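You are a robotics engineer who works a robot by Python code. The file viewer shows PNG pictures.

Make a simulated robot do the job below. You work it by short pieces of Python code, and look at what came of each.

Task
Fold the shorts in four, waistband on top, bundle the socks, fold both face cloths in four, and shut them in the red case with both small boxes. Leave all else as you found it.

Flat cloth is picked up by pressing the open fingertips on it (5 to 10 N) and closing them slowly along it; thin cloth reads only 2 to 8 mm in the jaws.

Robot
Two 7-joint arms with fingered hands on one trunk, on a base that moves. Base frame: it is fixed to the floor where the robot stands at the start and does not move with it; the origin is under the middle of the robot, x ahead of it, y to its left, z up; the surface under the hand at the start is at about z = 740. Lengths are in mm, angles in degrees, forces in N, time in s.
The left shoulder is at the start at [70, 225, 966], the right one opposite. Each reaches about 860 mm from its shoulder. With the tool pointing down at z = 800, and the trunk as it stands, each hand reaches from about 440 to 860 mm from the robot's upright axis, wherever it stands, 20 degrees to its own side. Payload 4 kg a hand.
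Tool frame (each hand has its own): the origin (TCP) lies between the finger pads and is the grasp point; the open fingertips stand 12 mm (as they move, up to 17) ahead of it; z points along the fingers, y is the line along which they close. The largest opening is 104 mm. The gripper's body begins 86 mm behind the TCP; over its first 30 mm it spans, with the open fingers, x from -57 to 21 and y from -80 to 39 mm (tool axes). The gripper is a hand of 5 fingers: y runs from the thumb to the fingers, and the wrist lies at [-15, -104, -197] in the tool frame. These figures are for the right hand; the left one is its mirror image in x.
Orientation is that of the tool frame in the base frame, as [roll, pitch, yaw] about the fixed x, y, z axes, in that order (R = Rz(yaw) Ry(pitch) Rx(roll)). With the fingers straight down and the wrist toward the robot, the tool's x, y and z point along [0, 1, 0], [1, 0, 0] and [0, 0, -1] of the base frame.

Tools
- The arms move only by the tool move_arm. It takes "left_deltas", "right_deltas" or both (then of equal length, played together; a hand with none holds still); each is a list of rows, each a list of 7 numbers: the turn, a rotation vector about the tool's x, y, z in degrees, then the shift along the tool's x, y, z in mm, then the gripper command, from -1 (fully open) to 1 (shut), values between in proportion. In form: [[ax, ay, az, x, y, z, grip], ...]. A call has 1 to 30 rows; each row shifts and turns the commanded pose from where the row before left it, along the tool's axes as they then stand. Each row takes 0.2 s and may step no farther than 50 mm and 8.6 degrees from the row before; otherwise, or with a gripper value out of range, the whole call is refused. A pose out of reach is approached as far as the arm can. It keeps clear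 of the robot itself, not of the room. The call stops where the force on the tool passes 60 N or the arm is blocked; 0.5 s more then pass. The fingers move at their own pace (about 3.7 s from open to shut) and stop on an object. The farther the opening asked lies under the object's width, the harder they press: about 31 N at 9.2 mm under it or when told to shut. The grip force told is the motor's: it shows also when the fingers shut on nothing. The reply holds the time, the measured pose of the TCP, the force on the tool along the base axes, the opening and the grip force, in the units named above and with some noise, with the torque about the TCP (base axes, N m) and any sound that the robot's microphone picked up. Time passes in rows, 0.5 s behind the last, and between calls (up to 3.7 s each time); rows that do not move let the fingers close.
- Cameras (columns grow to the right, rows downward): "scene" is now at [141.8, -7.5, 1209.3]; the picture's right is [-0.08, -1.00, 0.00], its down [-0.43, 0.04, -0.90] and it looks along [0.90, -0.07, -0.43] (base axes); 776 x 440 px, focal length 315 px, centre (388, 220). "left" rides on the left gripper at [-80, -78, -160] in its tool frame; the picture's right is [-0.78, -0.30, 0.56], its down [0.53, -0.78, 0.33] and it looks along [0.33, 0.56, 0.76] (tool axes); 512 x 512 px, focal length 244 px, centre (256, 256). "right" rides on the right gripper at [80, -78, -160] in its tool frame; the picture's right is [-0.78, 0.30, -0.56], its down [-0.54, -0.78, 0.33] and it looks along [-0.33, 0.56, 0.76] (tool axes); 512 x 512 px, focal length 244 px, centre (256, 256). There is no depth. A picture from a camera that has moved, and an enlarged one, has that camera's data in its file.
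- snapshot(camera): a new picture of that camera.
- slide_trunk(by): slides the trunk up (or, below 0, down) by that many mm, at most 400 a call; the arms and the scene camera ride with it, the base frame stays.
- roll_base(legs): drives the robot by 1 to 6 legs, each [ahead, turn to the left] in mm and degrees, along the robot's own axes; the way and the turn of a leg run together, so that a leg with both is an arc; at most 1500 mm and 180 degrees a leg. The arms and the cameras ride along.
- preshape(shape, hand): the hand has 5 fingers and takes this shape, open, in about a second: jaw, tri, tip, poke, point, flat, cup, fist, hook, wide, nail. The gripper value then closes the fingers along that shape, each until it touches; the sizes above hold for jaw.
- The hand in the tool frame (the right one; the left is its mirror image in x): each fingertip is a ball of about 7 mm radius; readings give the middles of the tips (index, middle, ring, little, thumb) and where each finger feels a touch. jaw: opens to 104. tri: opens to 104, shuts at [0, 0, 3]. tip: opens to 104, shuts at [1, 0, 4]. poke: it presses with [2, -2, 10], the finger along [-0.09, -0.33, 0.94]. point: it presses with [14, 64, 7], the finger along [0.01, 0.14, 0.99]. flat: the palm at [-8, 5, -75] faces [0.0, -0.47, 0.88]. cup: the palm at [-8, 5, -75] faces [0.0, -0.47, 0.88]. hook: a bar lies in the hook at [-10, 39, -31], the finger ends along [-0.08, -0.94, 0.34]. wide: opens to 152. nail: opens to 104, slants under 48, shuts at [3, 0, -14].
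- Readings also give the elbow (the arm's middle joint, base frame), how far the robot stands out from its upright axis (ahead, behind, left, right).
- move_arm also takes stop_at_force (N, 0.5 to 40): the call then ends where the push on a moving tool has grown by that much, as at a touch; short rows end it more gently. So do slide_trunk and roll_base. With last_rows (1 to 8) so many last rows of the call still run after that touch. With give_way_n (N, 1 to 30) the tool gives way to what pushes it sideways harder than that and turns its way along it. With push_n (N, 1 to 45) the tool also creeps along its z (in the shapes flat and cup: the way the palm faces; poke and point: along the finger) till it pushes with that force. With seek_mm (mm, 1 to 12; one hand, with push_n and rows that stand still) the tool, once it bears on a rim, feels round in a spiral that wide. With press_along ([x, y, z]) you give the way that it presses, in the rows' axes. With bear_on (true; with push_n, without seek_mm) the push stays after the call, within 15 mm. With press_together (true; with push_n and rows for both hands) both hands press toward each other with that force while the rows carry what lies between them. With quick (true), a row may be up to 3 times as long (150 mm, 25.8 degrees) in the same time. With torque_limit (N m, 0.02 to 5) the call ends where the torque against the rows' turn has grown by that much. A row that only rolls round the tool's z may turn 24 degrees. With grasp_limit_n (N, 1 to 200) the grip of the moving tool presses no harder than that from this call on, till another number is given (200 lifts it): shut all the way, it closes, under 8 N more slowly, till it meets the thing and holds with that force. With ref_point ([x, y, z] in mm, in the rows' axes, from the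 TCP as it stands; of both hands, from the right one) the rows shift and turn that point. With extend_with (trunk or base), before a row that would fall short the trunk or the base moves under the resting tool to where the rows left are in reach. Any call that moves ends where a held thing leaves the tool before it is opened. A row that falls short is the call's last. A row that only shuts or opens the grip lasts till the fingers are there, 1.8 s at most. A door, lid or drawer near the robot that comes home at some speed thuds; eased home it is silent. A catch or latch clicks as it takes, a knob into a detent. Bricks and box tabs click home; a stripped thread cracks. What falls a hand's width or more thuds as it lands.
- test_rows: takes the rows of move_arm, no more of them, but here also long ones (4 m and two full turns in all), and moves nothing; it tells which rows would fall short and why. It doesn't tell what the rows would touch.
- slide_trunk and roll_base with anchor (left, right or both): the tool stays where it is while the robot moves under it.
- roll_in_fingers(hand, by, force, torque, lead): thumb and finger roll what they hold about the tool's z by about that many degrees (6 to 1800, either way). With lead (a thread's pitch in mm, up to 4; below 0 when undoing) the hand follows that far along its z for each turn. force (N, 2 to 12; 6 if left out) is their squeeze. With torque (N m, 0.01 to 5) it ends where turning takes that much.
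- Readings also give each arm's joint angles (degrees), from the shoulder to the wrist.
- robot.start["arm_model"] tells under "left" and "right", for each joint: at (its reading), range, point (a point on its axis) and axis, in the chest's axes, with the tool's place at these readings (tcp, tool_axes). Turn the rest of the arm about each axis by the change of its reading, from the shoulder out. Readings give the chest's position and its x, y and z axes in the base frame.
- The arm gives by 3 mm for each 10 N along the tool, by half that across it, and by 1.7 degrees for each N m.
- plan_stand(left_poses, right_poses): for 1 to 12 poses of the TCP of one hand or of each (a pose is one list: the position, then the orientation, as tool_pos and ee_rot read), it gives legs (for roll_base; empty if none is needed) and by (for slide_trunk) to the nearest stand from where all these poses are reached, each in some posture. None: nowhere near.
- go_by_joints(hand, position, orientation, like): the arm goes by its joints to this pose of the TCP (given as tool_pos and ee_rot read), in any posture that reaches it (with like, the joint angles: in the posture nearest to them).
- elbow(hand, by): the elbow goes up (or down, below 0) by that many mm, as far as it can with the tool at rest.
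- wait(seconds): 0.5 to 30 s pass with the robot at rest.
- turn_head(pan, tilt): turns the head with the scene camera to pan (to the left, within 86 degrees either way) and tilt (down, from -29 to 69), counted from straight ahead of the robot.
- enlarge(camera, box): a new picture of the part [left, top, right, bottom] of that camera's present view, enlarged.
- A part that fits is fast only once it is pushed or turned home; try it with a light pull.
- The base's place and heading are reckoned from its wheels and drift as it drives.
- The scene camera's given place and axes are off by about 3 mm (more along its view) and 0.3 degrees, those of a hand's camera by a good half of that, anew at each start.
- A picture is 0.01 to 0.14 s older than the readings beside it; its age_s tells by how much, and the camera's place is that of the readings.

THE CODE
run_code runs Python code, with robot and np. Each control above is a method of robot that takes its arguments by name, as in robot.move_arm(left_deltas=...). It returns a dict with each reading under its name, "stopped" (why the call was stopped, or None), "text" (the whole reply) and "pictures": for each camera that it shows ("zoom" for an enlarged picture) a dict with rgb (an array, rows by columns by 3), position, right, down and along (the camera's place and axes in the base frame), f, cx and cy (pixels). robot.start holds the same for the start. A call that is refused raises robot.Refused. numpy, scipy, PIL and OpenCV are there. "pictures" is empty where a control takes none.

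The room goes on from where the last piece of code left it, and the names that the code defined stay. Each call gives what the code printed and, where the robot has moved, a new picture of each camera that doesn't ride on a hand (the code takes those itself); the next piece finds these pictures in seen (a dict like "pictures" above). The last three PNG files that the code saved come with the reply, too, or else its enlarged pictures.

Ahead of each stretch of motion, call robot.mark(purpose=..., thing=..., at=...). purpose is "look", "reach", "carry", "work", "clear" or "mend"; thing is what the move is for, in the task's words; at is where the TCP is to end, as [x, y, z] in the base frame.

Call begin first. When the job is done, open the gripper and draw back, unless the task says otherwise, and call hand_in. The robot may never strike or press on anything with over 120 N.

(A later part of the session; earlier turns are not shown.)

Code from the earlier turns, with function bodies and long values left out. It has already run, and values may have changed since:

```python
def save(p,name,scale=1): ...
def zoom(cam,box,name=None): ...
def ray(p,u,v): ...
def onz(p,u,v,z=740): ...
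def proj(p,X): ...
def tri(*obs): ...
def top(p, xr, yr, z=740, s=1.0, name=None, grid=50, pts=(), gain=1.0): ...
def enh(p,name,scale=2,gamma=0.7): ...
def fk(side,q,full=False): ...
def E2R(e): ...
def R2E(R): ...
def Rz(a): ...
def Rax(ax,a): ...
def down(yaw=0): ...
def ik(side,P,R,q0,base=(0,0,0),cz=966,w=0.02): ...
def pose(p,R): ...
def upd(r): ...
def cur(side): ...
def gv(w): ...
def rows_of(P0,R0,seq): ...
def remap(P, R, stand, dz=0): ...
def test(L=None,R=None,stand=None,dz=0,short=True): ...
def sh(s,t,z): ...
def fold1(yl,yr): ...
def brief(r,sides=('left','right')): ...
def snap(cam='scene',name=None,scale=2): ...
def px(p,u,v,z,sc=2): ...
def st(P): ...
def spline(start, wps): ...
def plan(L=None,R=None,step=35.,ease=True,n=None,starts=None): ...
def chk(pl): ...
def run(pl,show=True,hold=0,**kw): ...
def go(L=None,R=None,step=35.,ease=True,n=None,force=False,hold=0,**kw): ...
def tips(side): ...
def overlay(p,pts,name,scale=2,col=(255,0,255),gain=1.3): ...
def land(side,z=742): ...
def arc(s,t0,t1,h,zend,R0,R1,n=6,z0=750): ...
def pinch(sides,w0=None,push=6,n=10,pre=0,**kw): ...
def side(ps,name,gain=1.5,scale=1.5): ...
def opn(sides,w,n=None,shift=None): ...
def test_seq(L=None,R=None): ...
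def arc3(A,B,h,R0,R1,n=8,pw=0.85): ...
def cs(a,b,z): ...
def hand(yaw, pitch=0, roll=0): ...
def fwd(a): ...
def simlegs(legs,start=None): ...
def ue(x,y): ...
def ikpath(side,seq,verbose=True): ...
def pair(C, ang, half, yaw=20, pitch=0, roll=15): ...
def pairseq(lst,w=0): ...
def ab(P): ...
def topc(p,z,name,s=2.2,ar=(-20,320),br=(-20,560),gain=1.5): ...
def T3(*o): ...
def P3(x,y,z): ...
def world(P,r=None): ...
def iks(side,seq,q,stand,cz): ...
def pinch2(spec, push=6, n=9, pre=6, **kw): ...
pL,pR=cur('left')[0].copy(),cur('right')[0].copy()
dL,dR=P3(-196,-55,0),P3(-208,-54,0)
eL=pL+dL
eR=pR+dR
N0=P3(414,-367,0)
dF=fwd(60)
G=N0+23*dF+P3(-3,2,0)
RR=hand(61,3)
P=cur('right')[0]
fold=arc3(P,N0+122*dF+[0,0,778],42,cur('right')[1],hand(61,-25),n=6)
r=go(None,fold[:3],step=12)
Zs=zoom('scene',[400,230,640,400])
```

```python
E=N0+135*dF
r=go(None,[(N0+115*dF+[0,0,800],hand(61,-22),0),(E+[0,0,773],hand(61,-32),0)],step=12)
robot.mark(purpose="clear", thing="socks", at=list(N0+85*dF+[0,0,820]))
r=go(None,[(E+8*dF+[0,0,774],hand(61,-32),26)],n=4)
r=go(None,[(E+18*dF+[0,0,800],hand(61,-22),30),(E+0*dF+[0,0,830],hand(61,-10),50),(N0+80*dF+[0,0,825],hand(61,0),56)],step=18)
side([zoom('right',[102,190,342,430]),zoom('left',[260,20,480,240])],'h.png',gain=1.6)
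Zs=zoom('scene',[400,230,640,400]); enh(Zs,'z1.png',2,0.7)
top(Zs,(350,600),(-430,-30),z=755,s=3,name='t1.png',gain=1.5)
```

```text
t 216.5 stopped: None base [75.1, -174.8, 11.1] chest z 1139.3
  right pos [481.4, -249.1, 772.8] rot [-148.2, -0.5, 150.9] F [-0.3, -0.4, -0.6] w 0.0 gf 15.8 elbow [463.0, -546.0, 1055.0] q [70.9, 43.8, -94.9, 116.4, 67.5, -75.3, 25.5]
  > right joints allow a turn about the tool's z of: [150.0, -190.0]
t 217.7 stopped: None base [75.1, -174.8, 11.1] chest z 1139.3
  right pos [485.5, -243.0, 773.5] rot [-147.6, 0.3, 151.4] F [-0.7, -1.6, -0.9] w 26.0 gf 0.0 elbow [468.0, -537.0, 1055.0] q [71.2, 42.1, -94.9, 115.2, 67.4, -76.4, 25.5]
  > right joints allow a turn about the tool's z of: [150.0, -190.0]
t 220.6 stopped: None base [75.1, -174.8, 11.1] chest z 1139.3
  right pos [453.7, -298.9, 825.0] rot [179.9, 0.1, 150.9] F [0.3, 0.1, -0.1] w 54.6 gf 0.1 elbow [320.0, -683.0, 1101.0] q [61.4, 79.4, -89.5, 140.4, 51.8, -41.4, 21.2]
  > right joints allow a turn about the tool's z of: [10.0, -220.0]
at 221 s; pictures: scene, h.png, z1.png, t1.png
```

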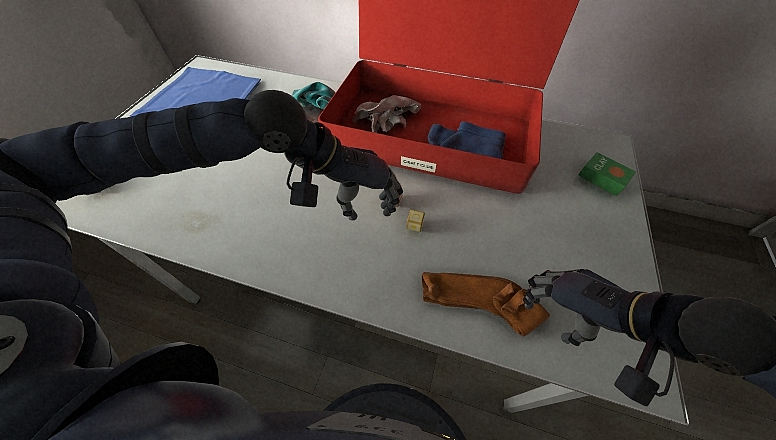

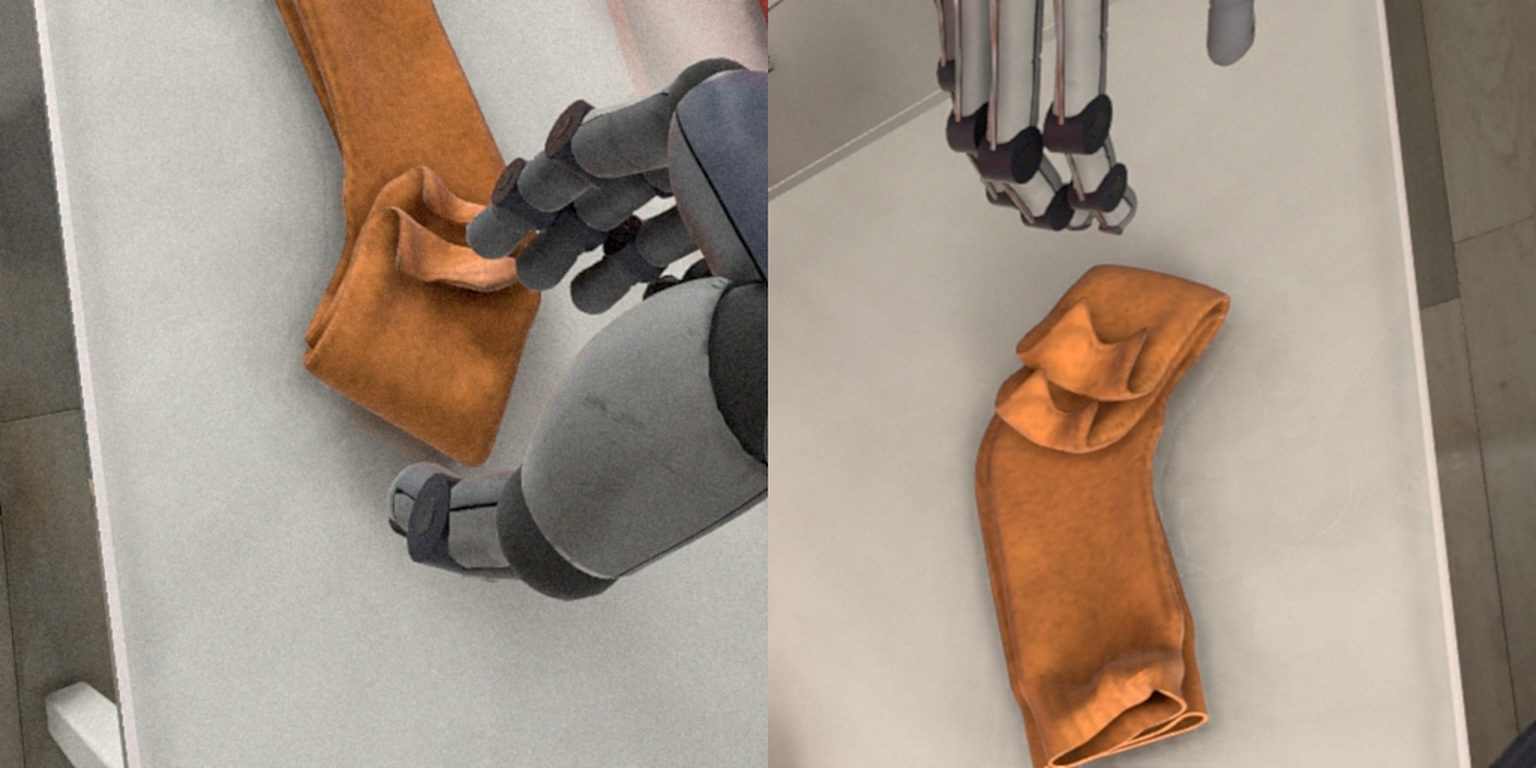

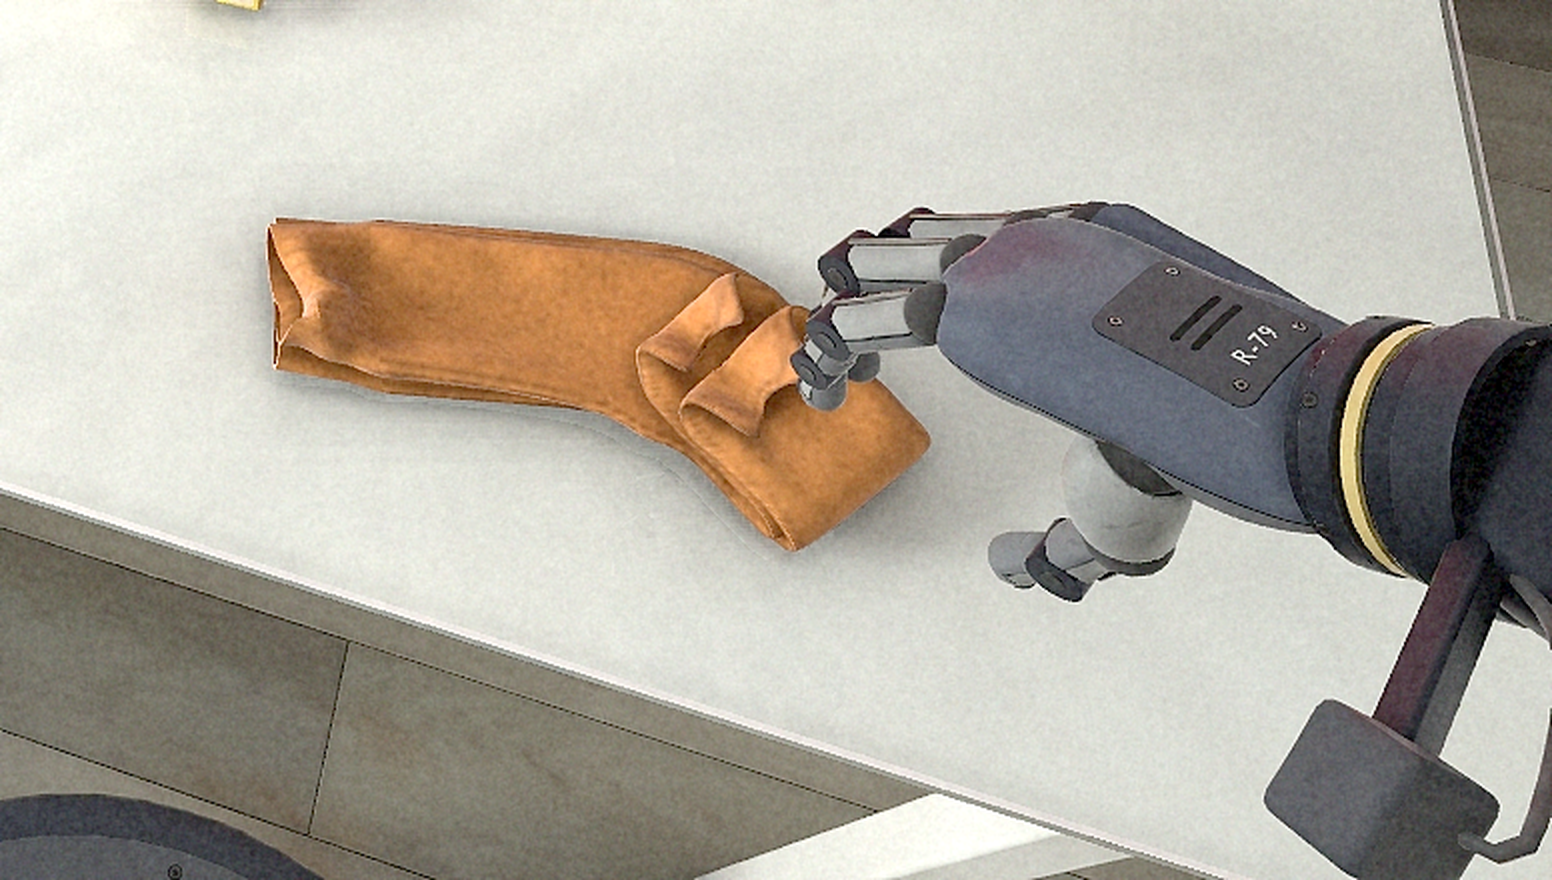

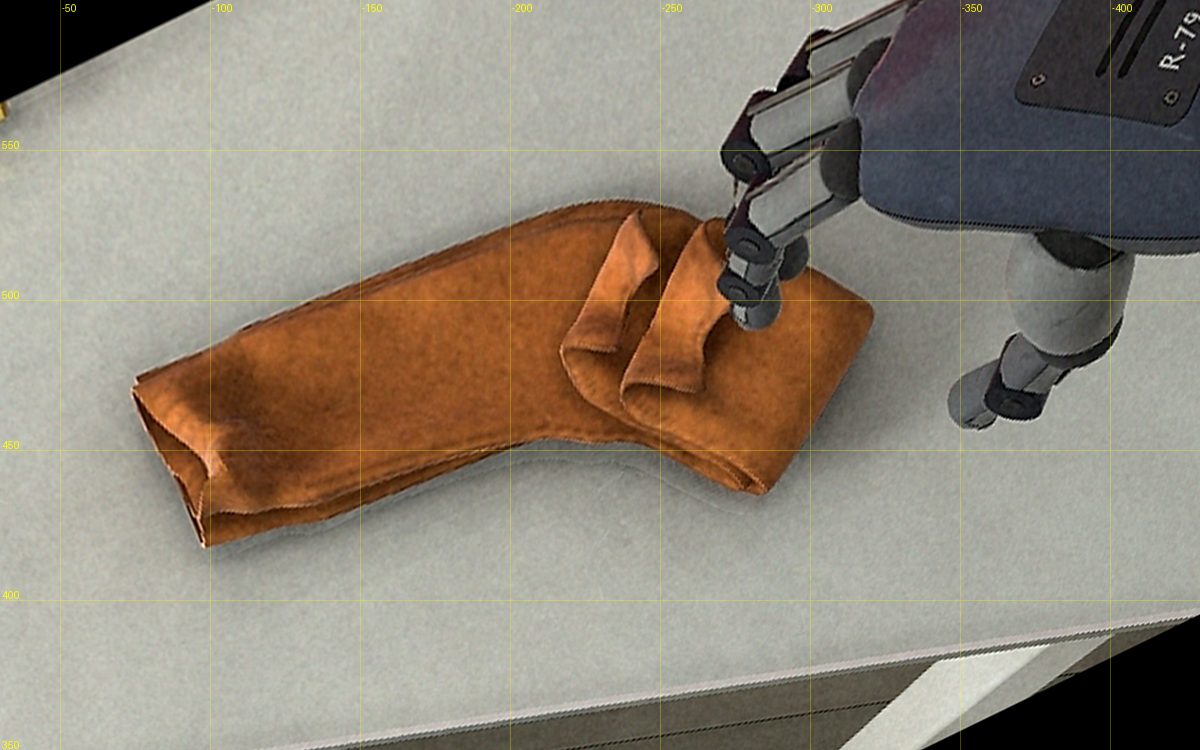

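```python
C1=P3(466.5,-302.5,0); d1=fwd(59)
G=C1+16*d1+4*fwd(149)
RR=hand(59,6)
E=P3(474,-180,780); RE=hand(107,-30)
fold=arc3(G+12*d1+[0,0,755],E,42,RR,RE,n=6)
print(test(None,[(G+[0,0,765],RR)]+fold))
robot.mark(purpose="reach", thing="socks", at=list(G+[0,0,755]))
r=go(None,[(G+[0,0,790],RR,42),(G+[0,0,767],RR,42)],step=14)
if r:
    r=pinch2({'right':12},n=9)
    side([zoom('right',[122,190,322,390]),zoom('left',[260,40,460,240])],'h.png',gain=1.6)
```

```text
every row is in reach
t 222.3 stopped: None base [75.1, -174.8, 11.1] chest z 1139.3
  right pos [471.2, -286.2, 766.5] rot [173.9, -0.1, 149.1] F [0.4, -0.1, 0.2] w 43.4 gf 0.1 elbow [329.0, -673.0, 1071.0] q [50.3, 74.7, -90.4, 131.8, 32.7, -29.2, 31.1]
  > right joints allow a turn about the tool's z of: [90.0, -10.0]
t 226.2 stopped: None base [75.1, -174.8, 11.1] chest z 1139.3
  right pos [478.0, -274.2, 757.5] rot [173.6, -0.1, 149.1] F [-1.4, -1.4, 5.6] w 9.6 gf 16.5 elbow [340.0, -664.0, 1059.0] q [49.3, 71.5, -89.7, 129.6, 31.2, -29.9, 32.4]
  > left_mean force: [0.7, -0.96, -0.6]
  > right_mean force: [-1.34, -1.62, 5.9]
  > right joints allow a turn about the tool's z of: [130.0, -10.0]
at 226 s; pictures: scene, h.png
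```

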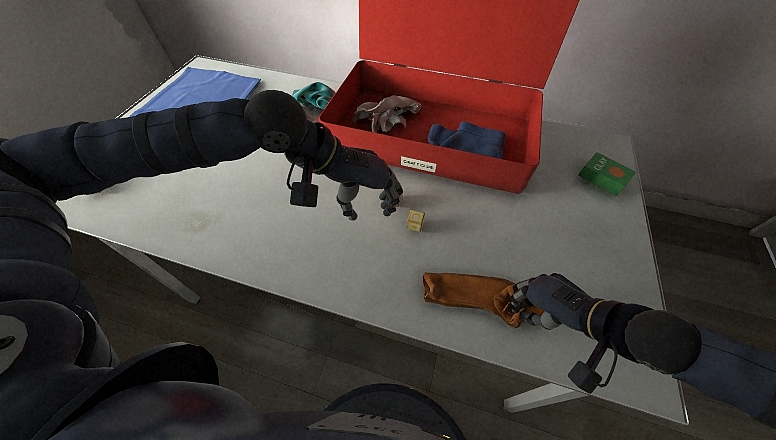

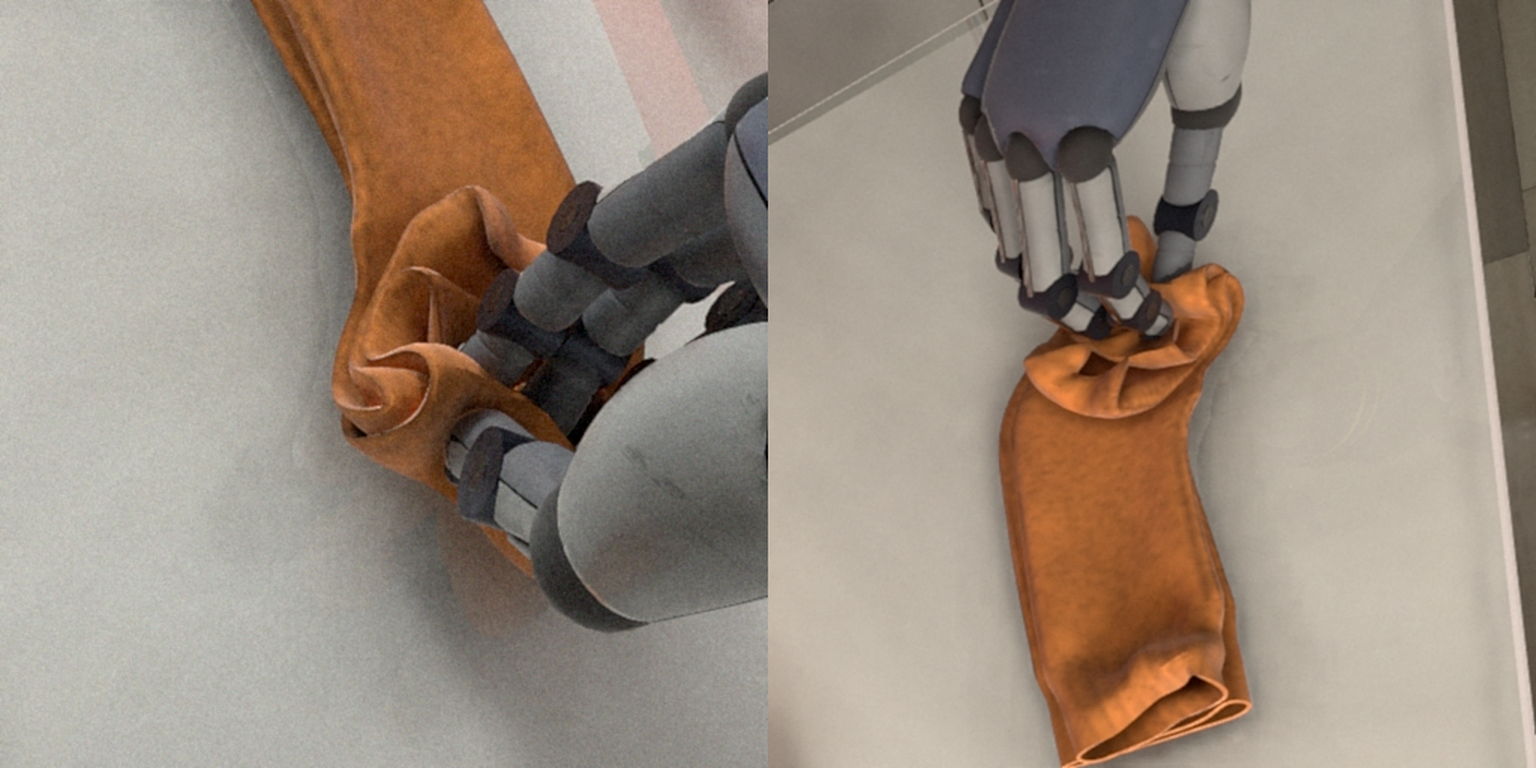

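```python
E=P3(473,-182,780); RE=hand(105,-40)
fold=arc3(cur('right')[0],E,44,cur('right')[1],RE,n=6)
robot.mark(purpose="work", thing="socks", at=list(E))
r=go(None,fold,step=16)
side([zoom('right',[102,190,342,430]),zoom('left',[260,60,480,280])],'h.png',gain=1.6)
Zs=zoom('scene',[400,230,640,400]); enh(Zs,'z1.png',2,0.7)
```

```text
t 231.6 stopped: None base [75.1, -174.8, 11.1] chest z 1139.8
  right pos [473.5, -183.0, 776.7] rot [-139.7, 0.0, -165.3] F [-1.2, -1.7, -1.2] w 2.1 gf 16.0 elbow [505.0, -436.0, 1059.0] q [75.5, 23.5, -100.4, 108.7, 71.6, -82.5, -5.6]
  > right joints allow a turn about the tool's z of: [140.0, -80.0]
at 232 s; pictures: scene, h.png, z1.png
```

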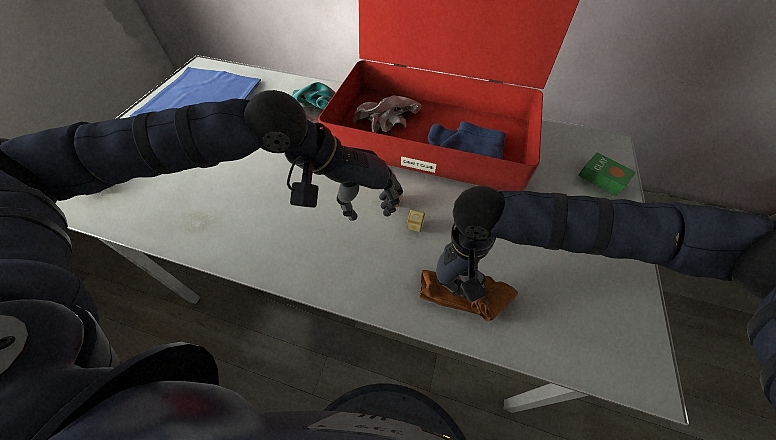

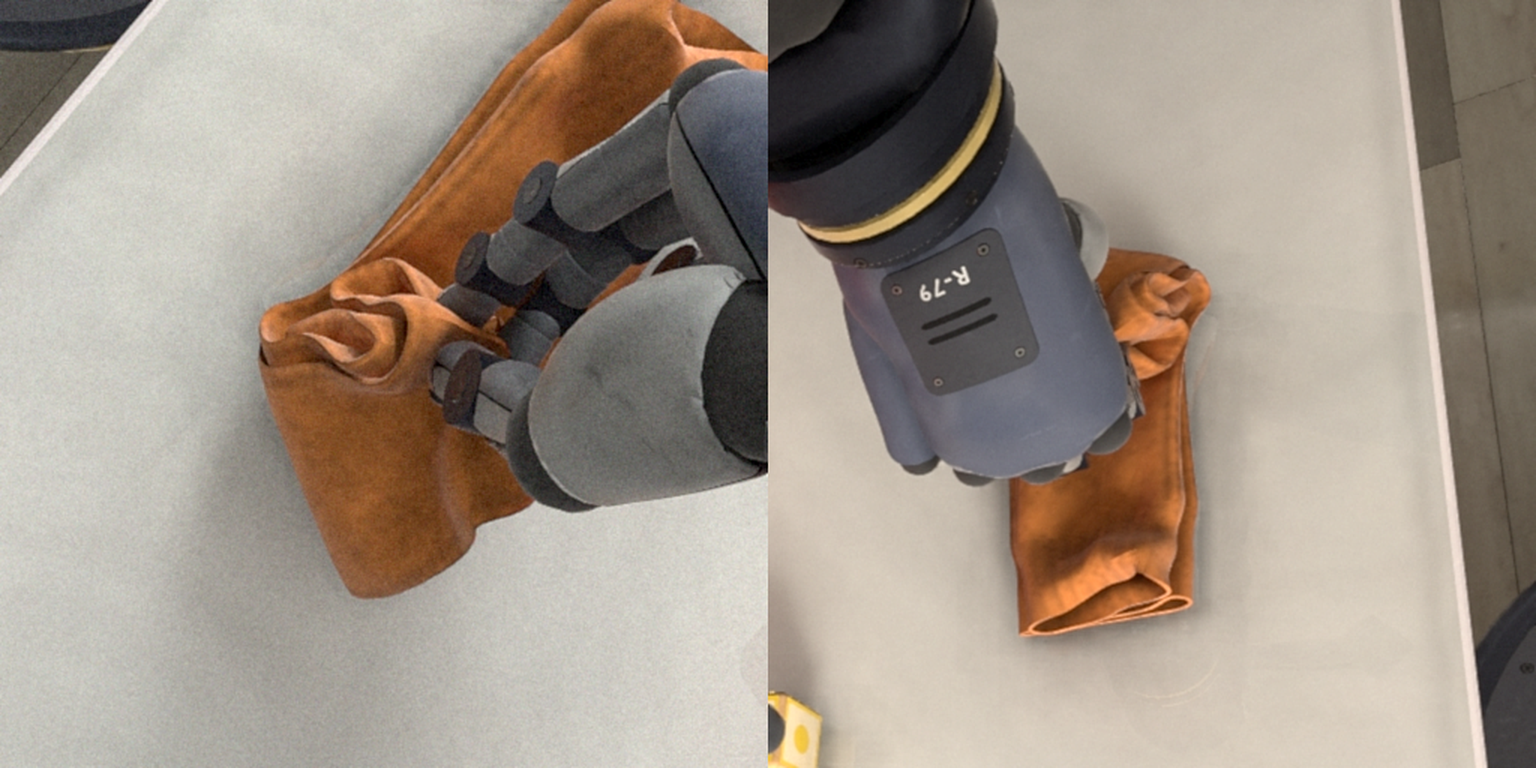

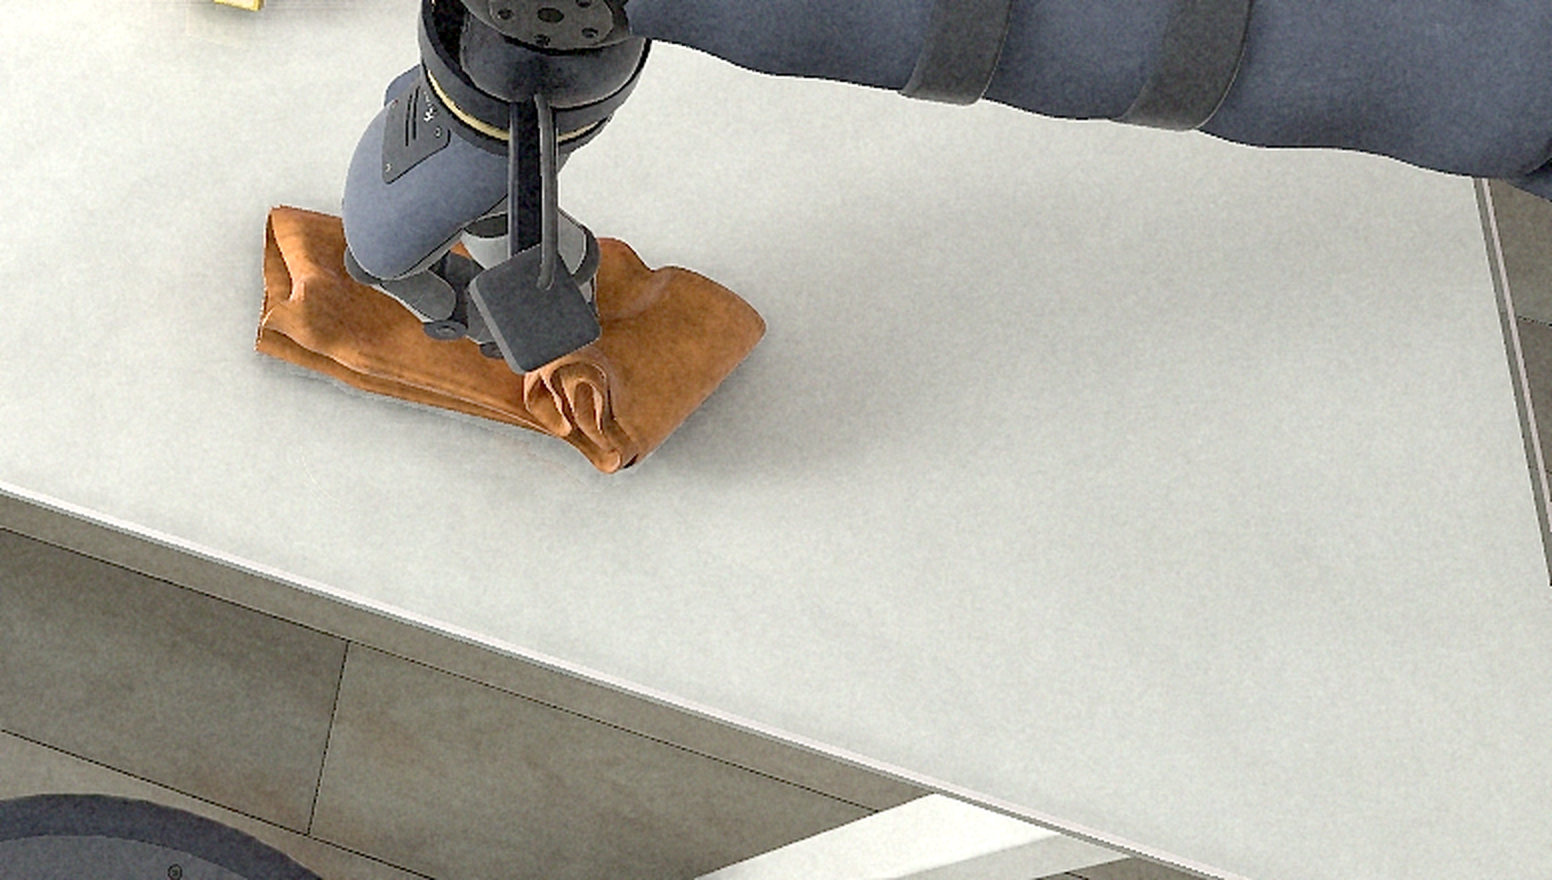

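```python
d2=fwd(105)
robot.mark(purpose="clear", thing="socks", at=[490,-245,830])
r=go(None,[(E+10*d2+[0,0,-1],RE,26)],n=4)
r=go(None,[(E+28*d2+[0,0,22],hand(105,-30),30),(E+10*d2+[0,0,58],hand(100,-15),50),(P3(485,-245,835),hand(92,0),56)],step=18)
side([zoom('right',[102,190,342,430]),zoom('left',[260,60,480,280])],'h.png',gain=1.6)
Zs=zoom('scene',[400,230,640,400]); enh(Zs,'z1.png',2,0.7)
top(Zs,(380,580),(-330,-30),z=757,s=3.5,name='t1.png',gain=1.5)
```

```text
t 232.8 stopped: None base [75.1, -174.8, 11.1] chest z 1139.7
  right pos [470.1, -171.9, 779.3] rot [-140.3, -0.1, -164.8] F [0.6, -3.0, -1.4] w 24.2 gf 0.1 elbow [506.0, -427.0, 1058.0] q [75.4, 22.0, -99.9, 108.1, 71.9, -82.7, -5.3]
  > right joints allow a turn about the tool's z of: [140.0, -70.0]
t 236.3 stopped: None base [75.1, -174.8, 11.1] chest z 1139.1
  right pos [485.0, -244.7, 835.7] rot [180.0, -0.1, -178.3] F [0.5, 0.8, -0.5] w 54.3 gf 0.1 elbow [391.0, -635.0, 1074.0] q [65.5, 64.0, -83.2, 124.6, 88.1, -49.3, -26.2]
  > right joints allow a turn about the tool's z of: [150.0, -180.0]
at 236 s; pictures: scene, h.png, z1.png, t1.png
```

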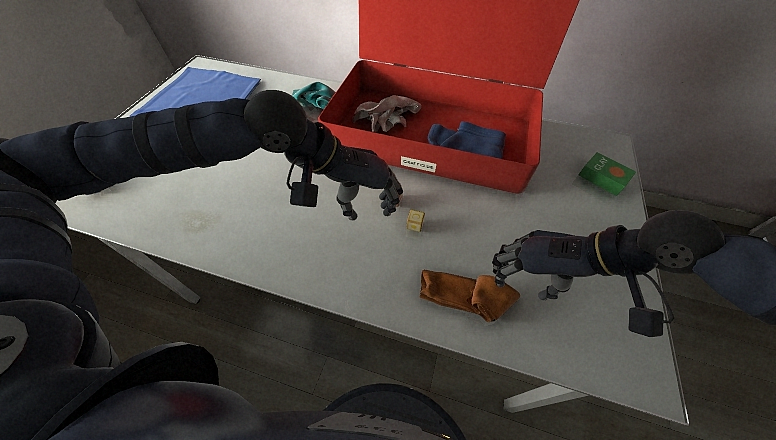

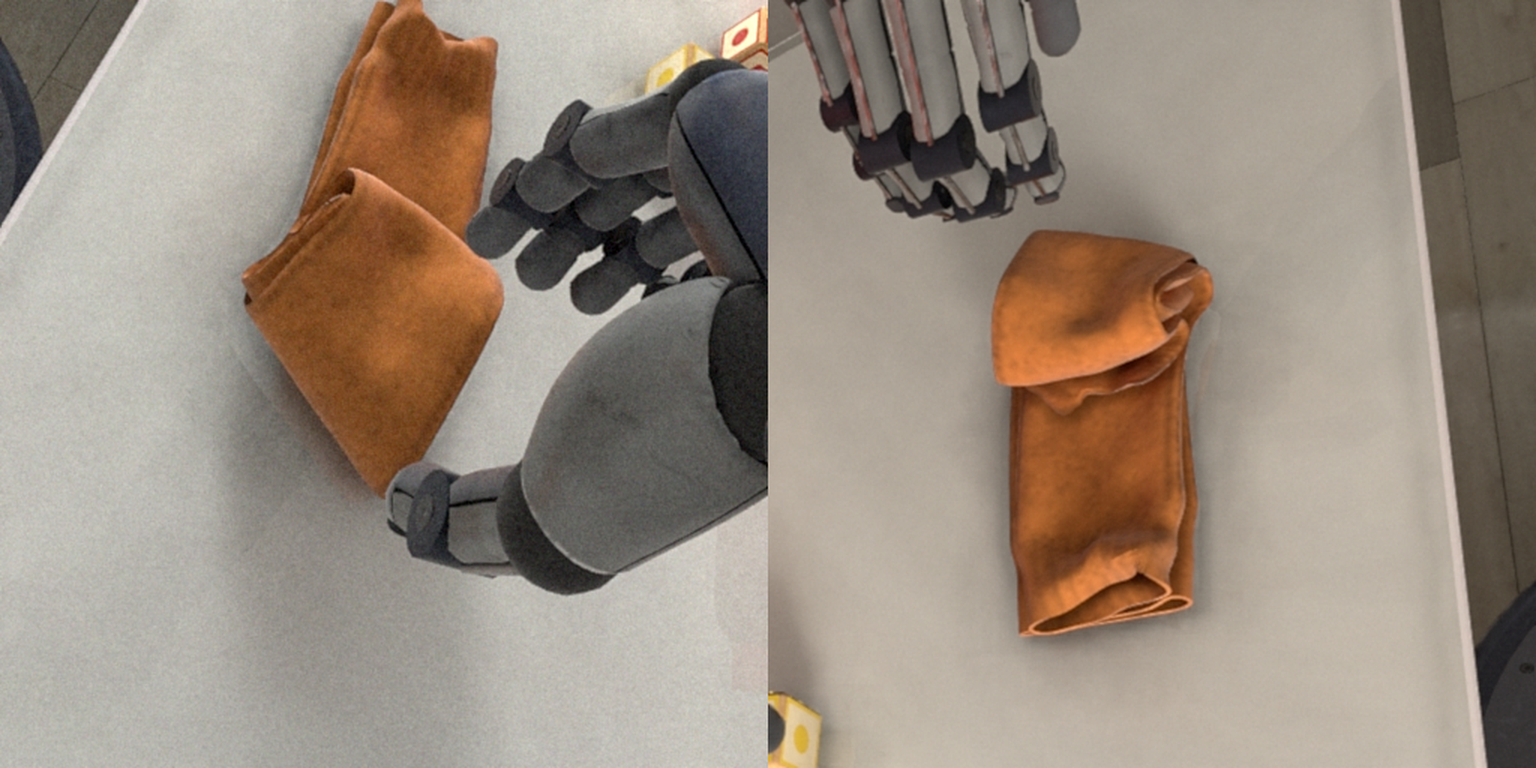

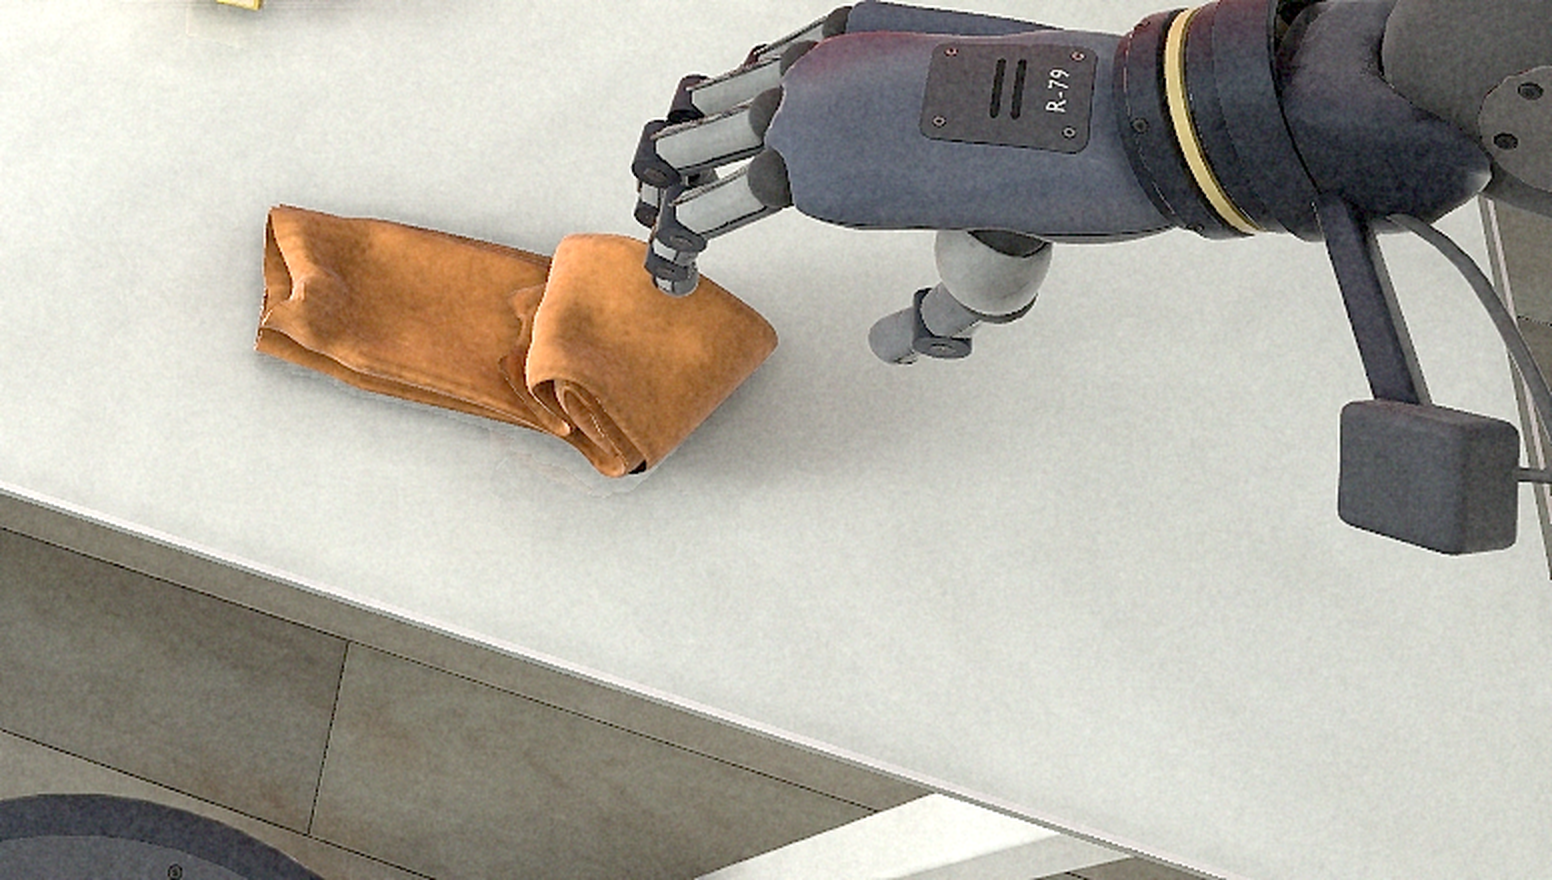

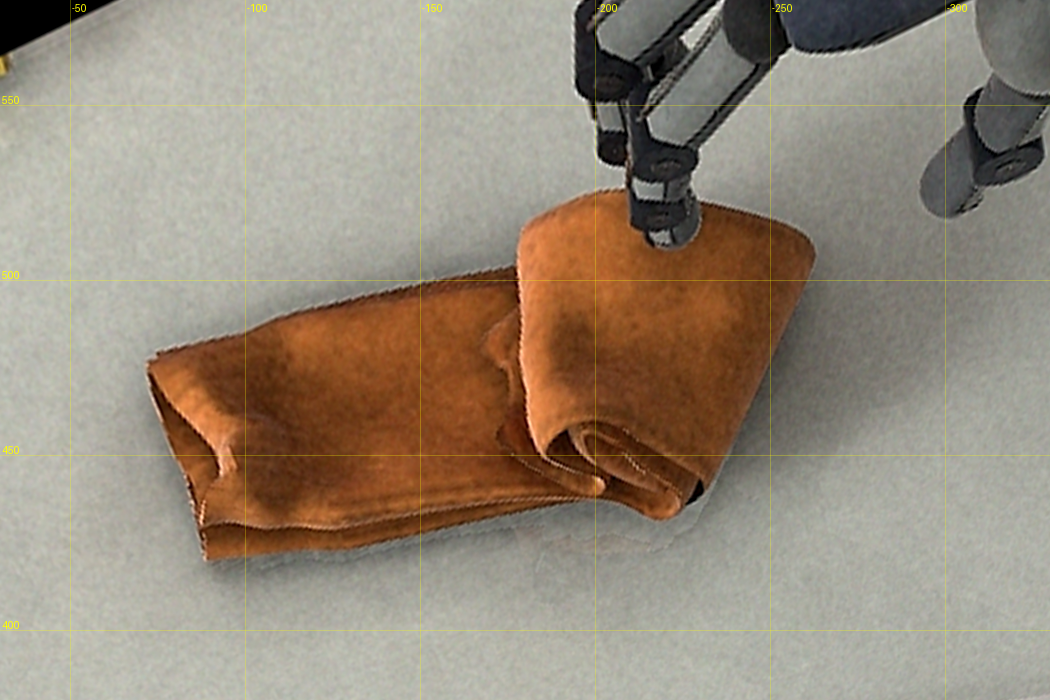

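```python
S=snap('scene','s.png',2); Rr=snap('right','r.png',2); Ll=snap('left','l.png',2)
```

```text
at 236 s; pictures: s.png, r.png, l.png
```

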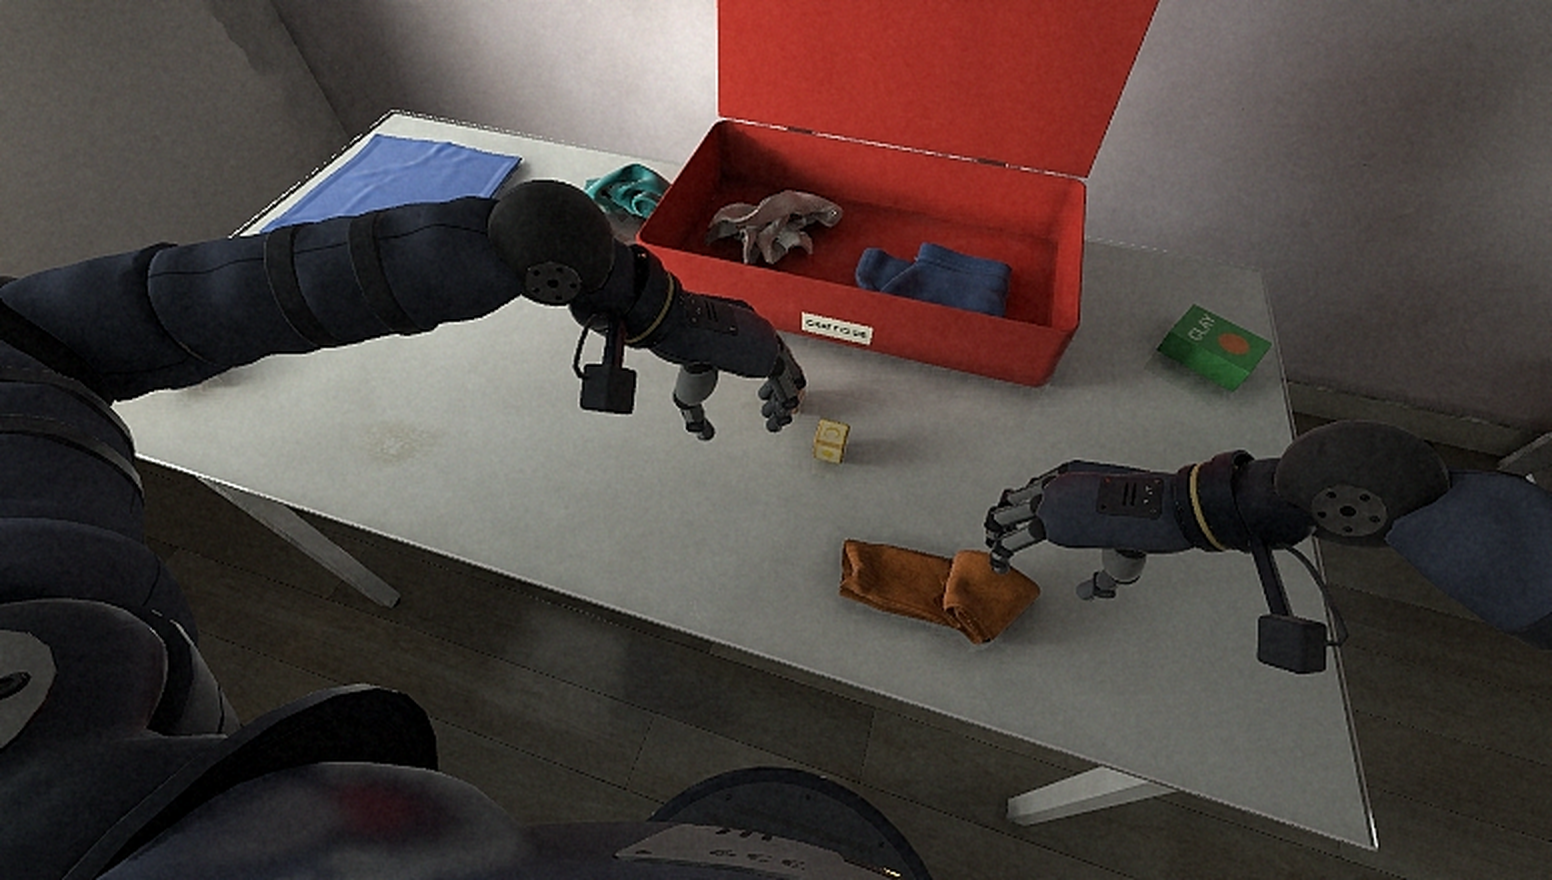

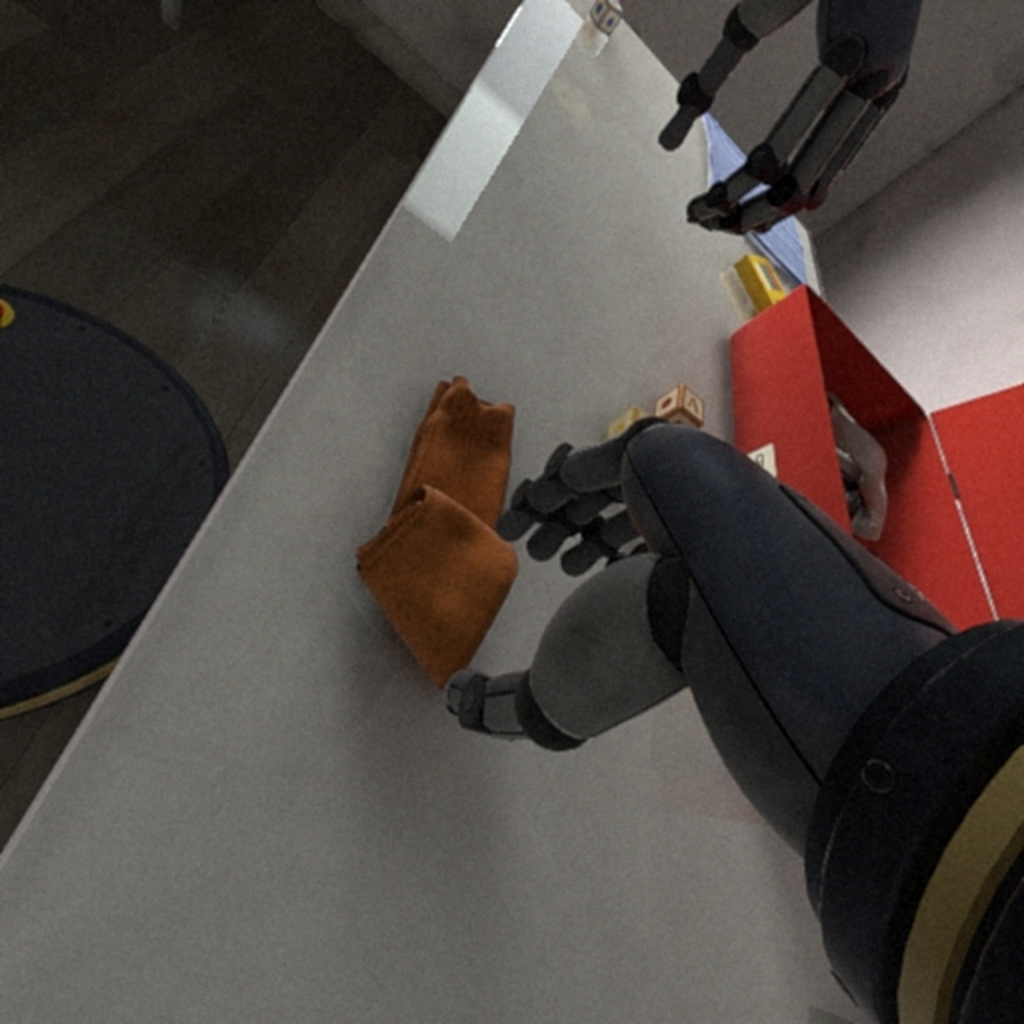

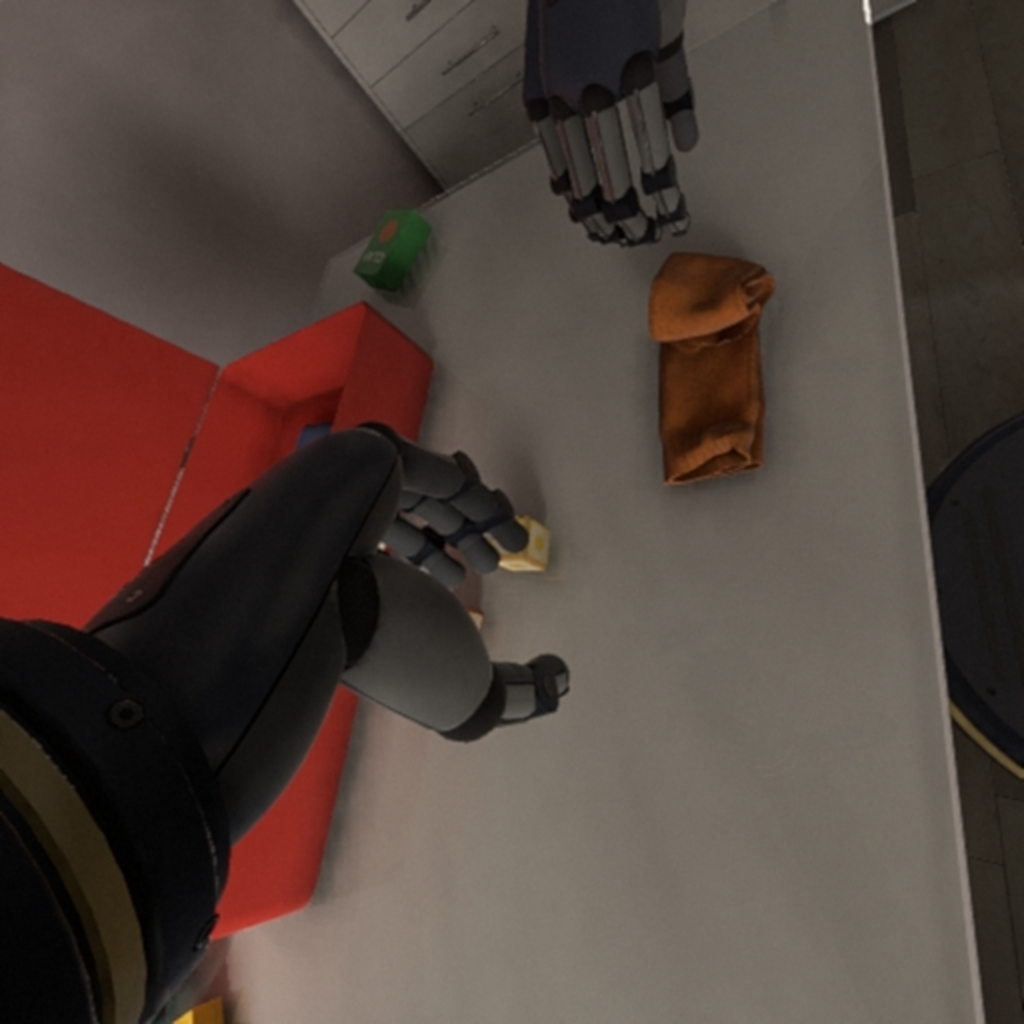

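```python
Z=zoom('scene',(410,245,540,335),None); enh(Z,'z1.png',1.3,0.8)
Z2=zoom('right',(160,170,340,350),None); Z3=zoom('left',(290,110,430,250),None)
side([Z2,Z3],'z2.png',1.6,1.3)
top(Z,(380,580),(-320,-40),z=755,s=4,name='t.png',grid=20,gain=1.6)
print(Z['rgb'].shape,Z2['rgb'].shape)
```

```text
(440, 776, 3) (512, 512, 3)
at 236 s; pictures: z1.png, z2.png, t.png
```

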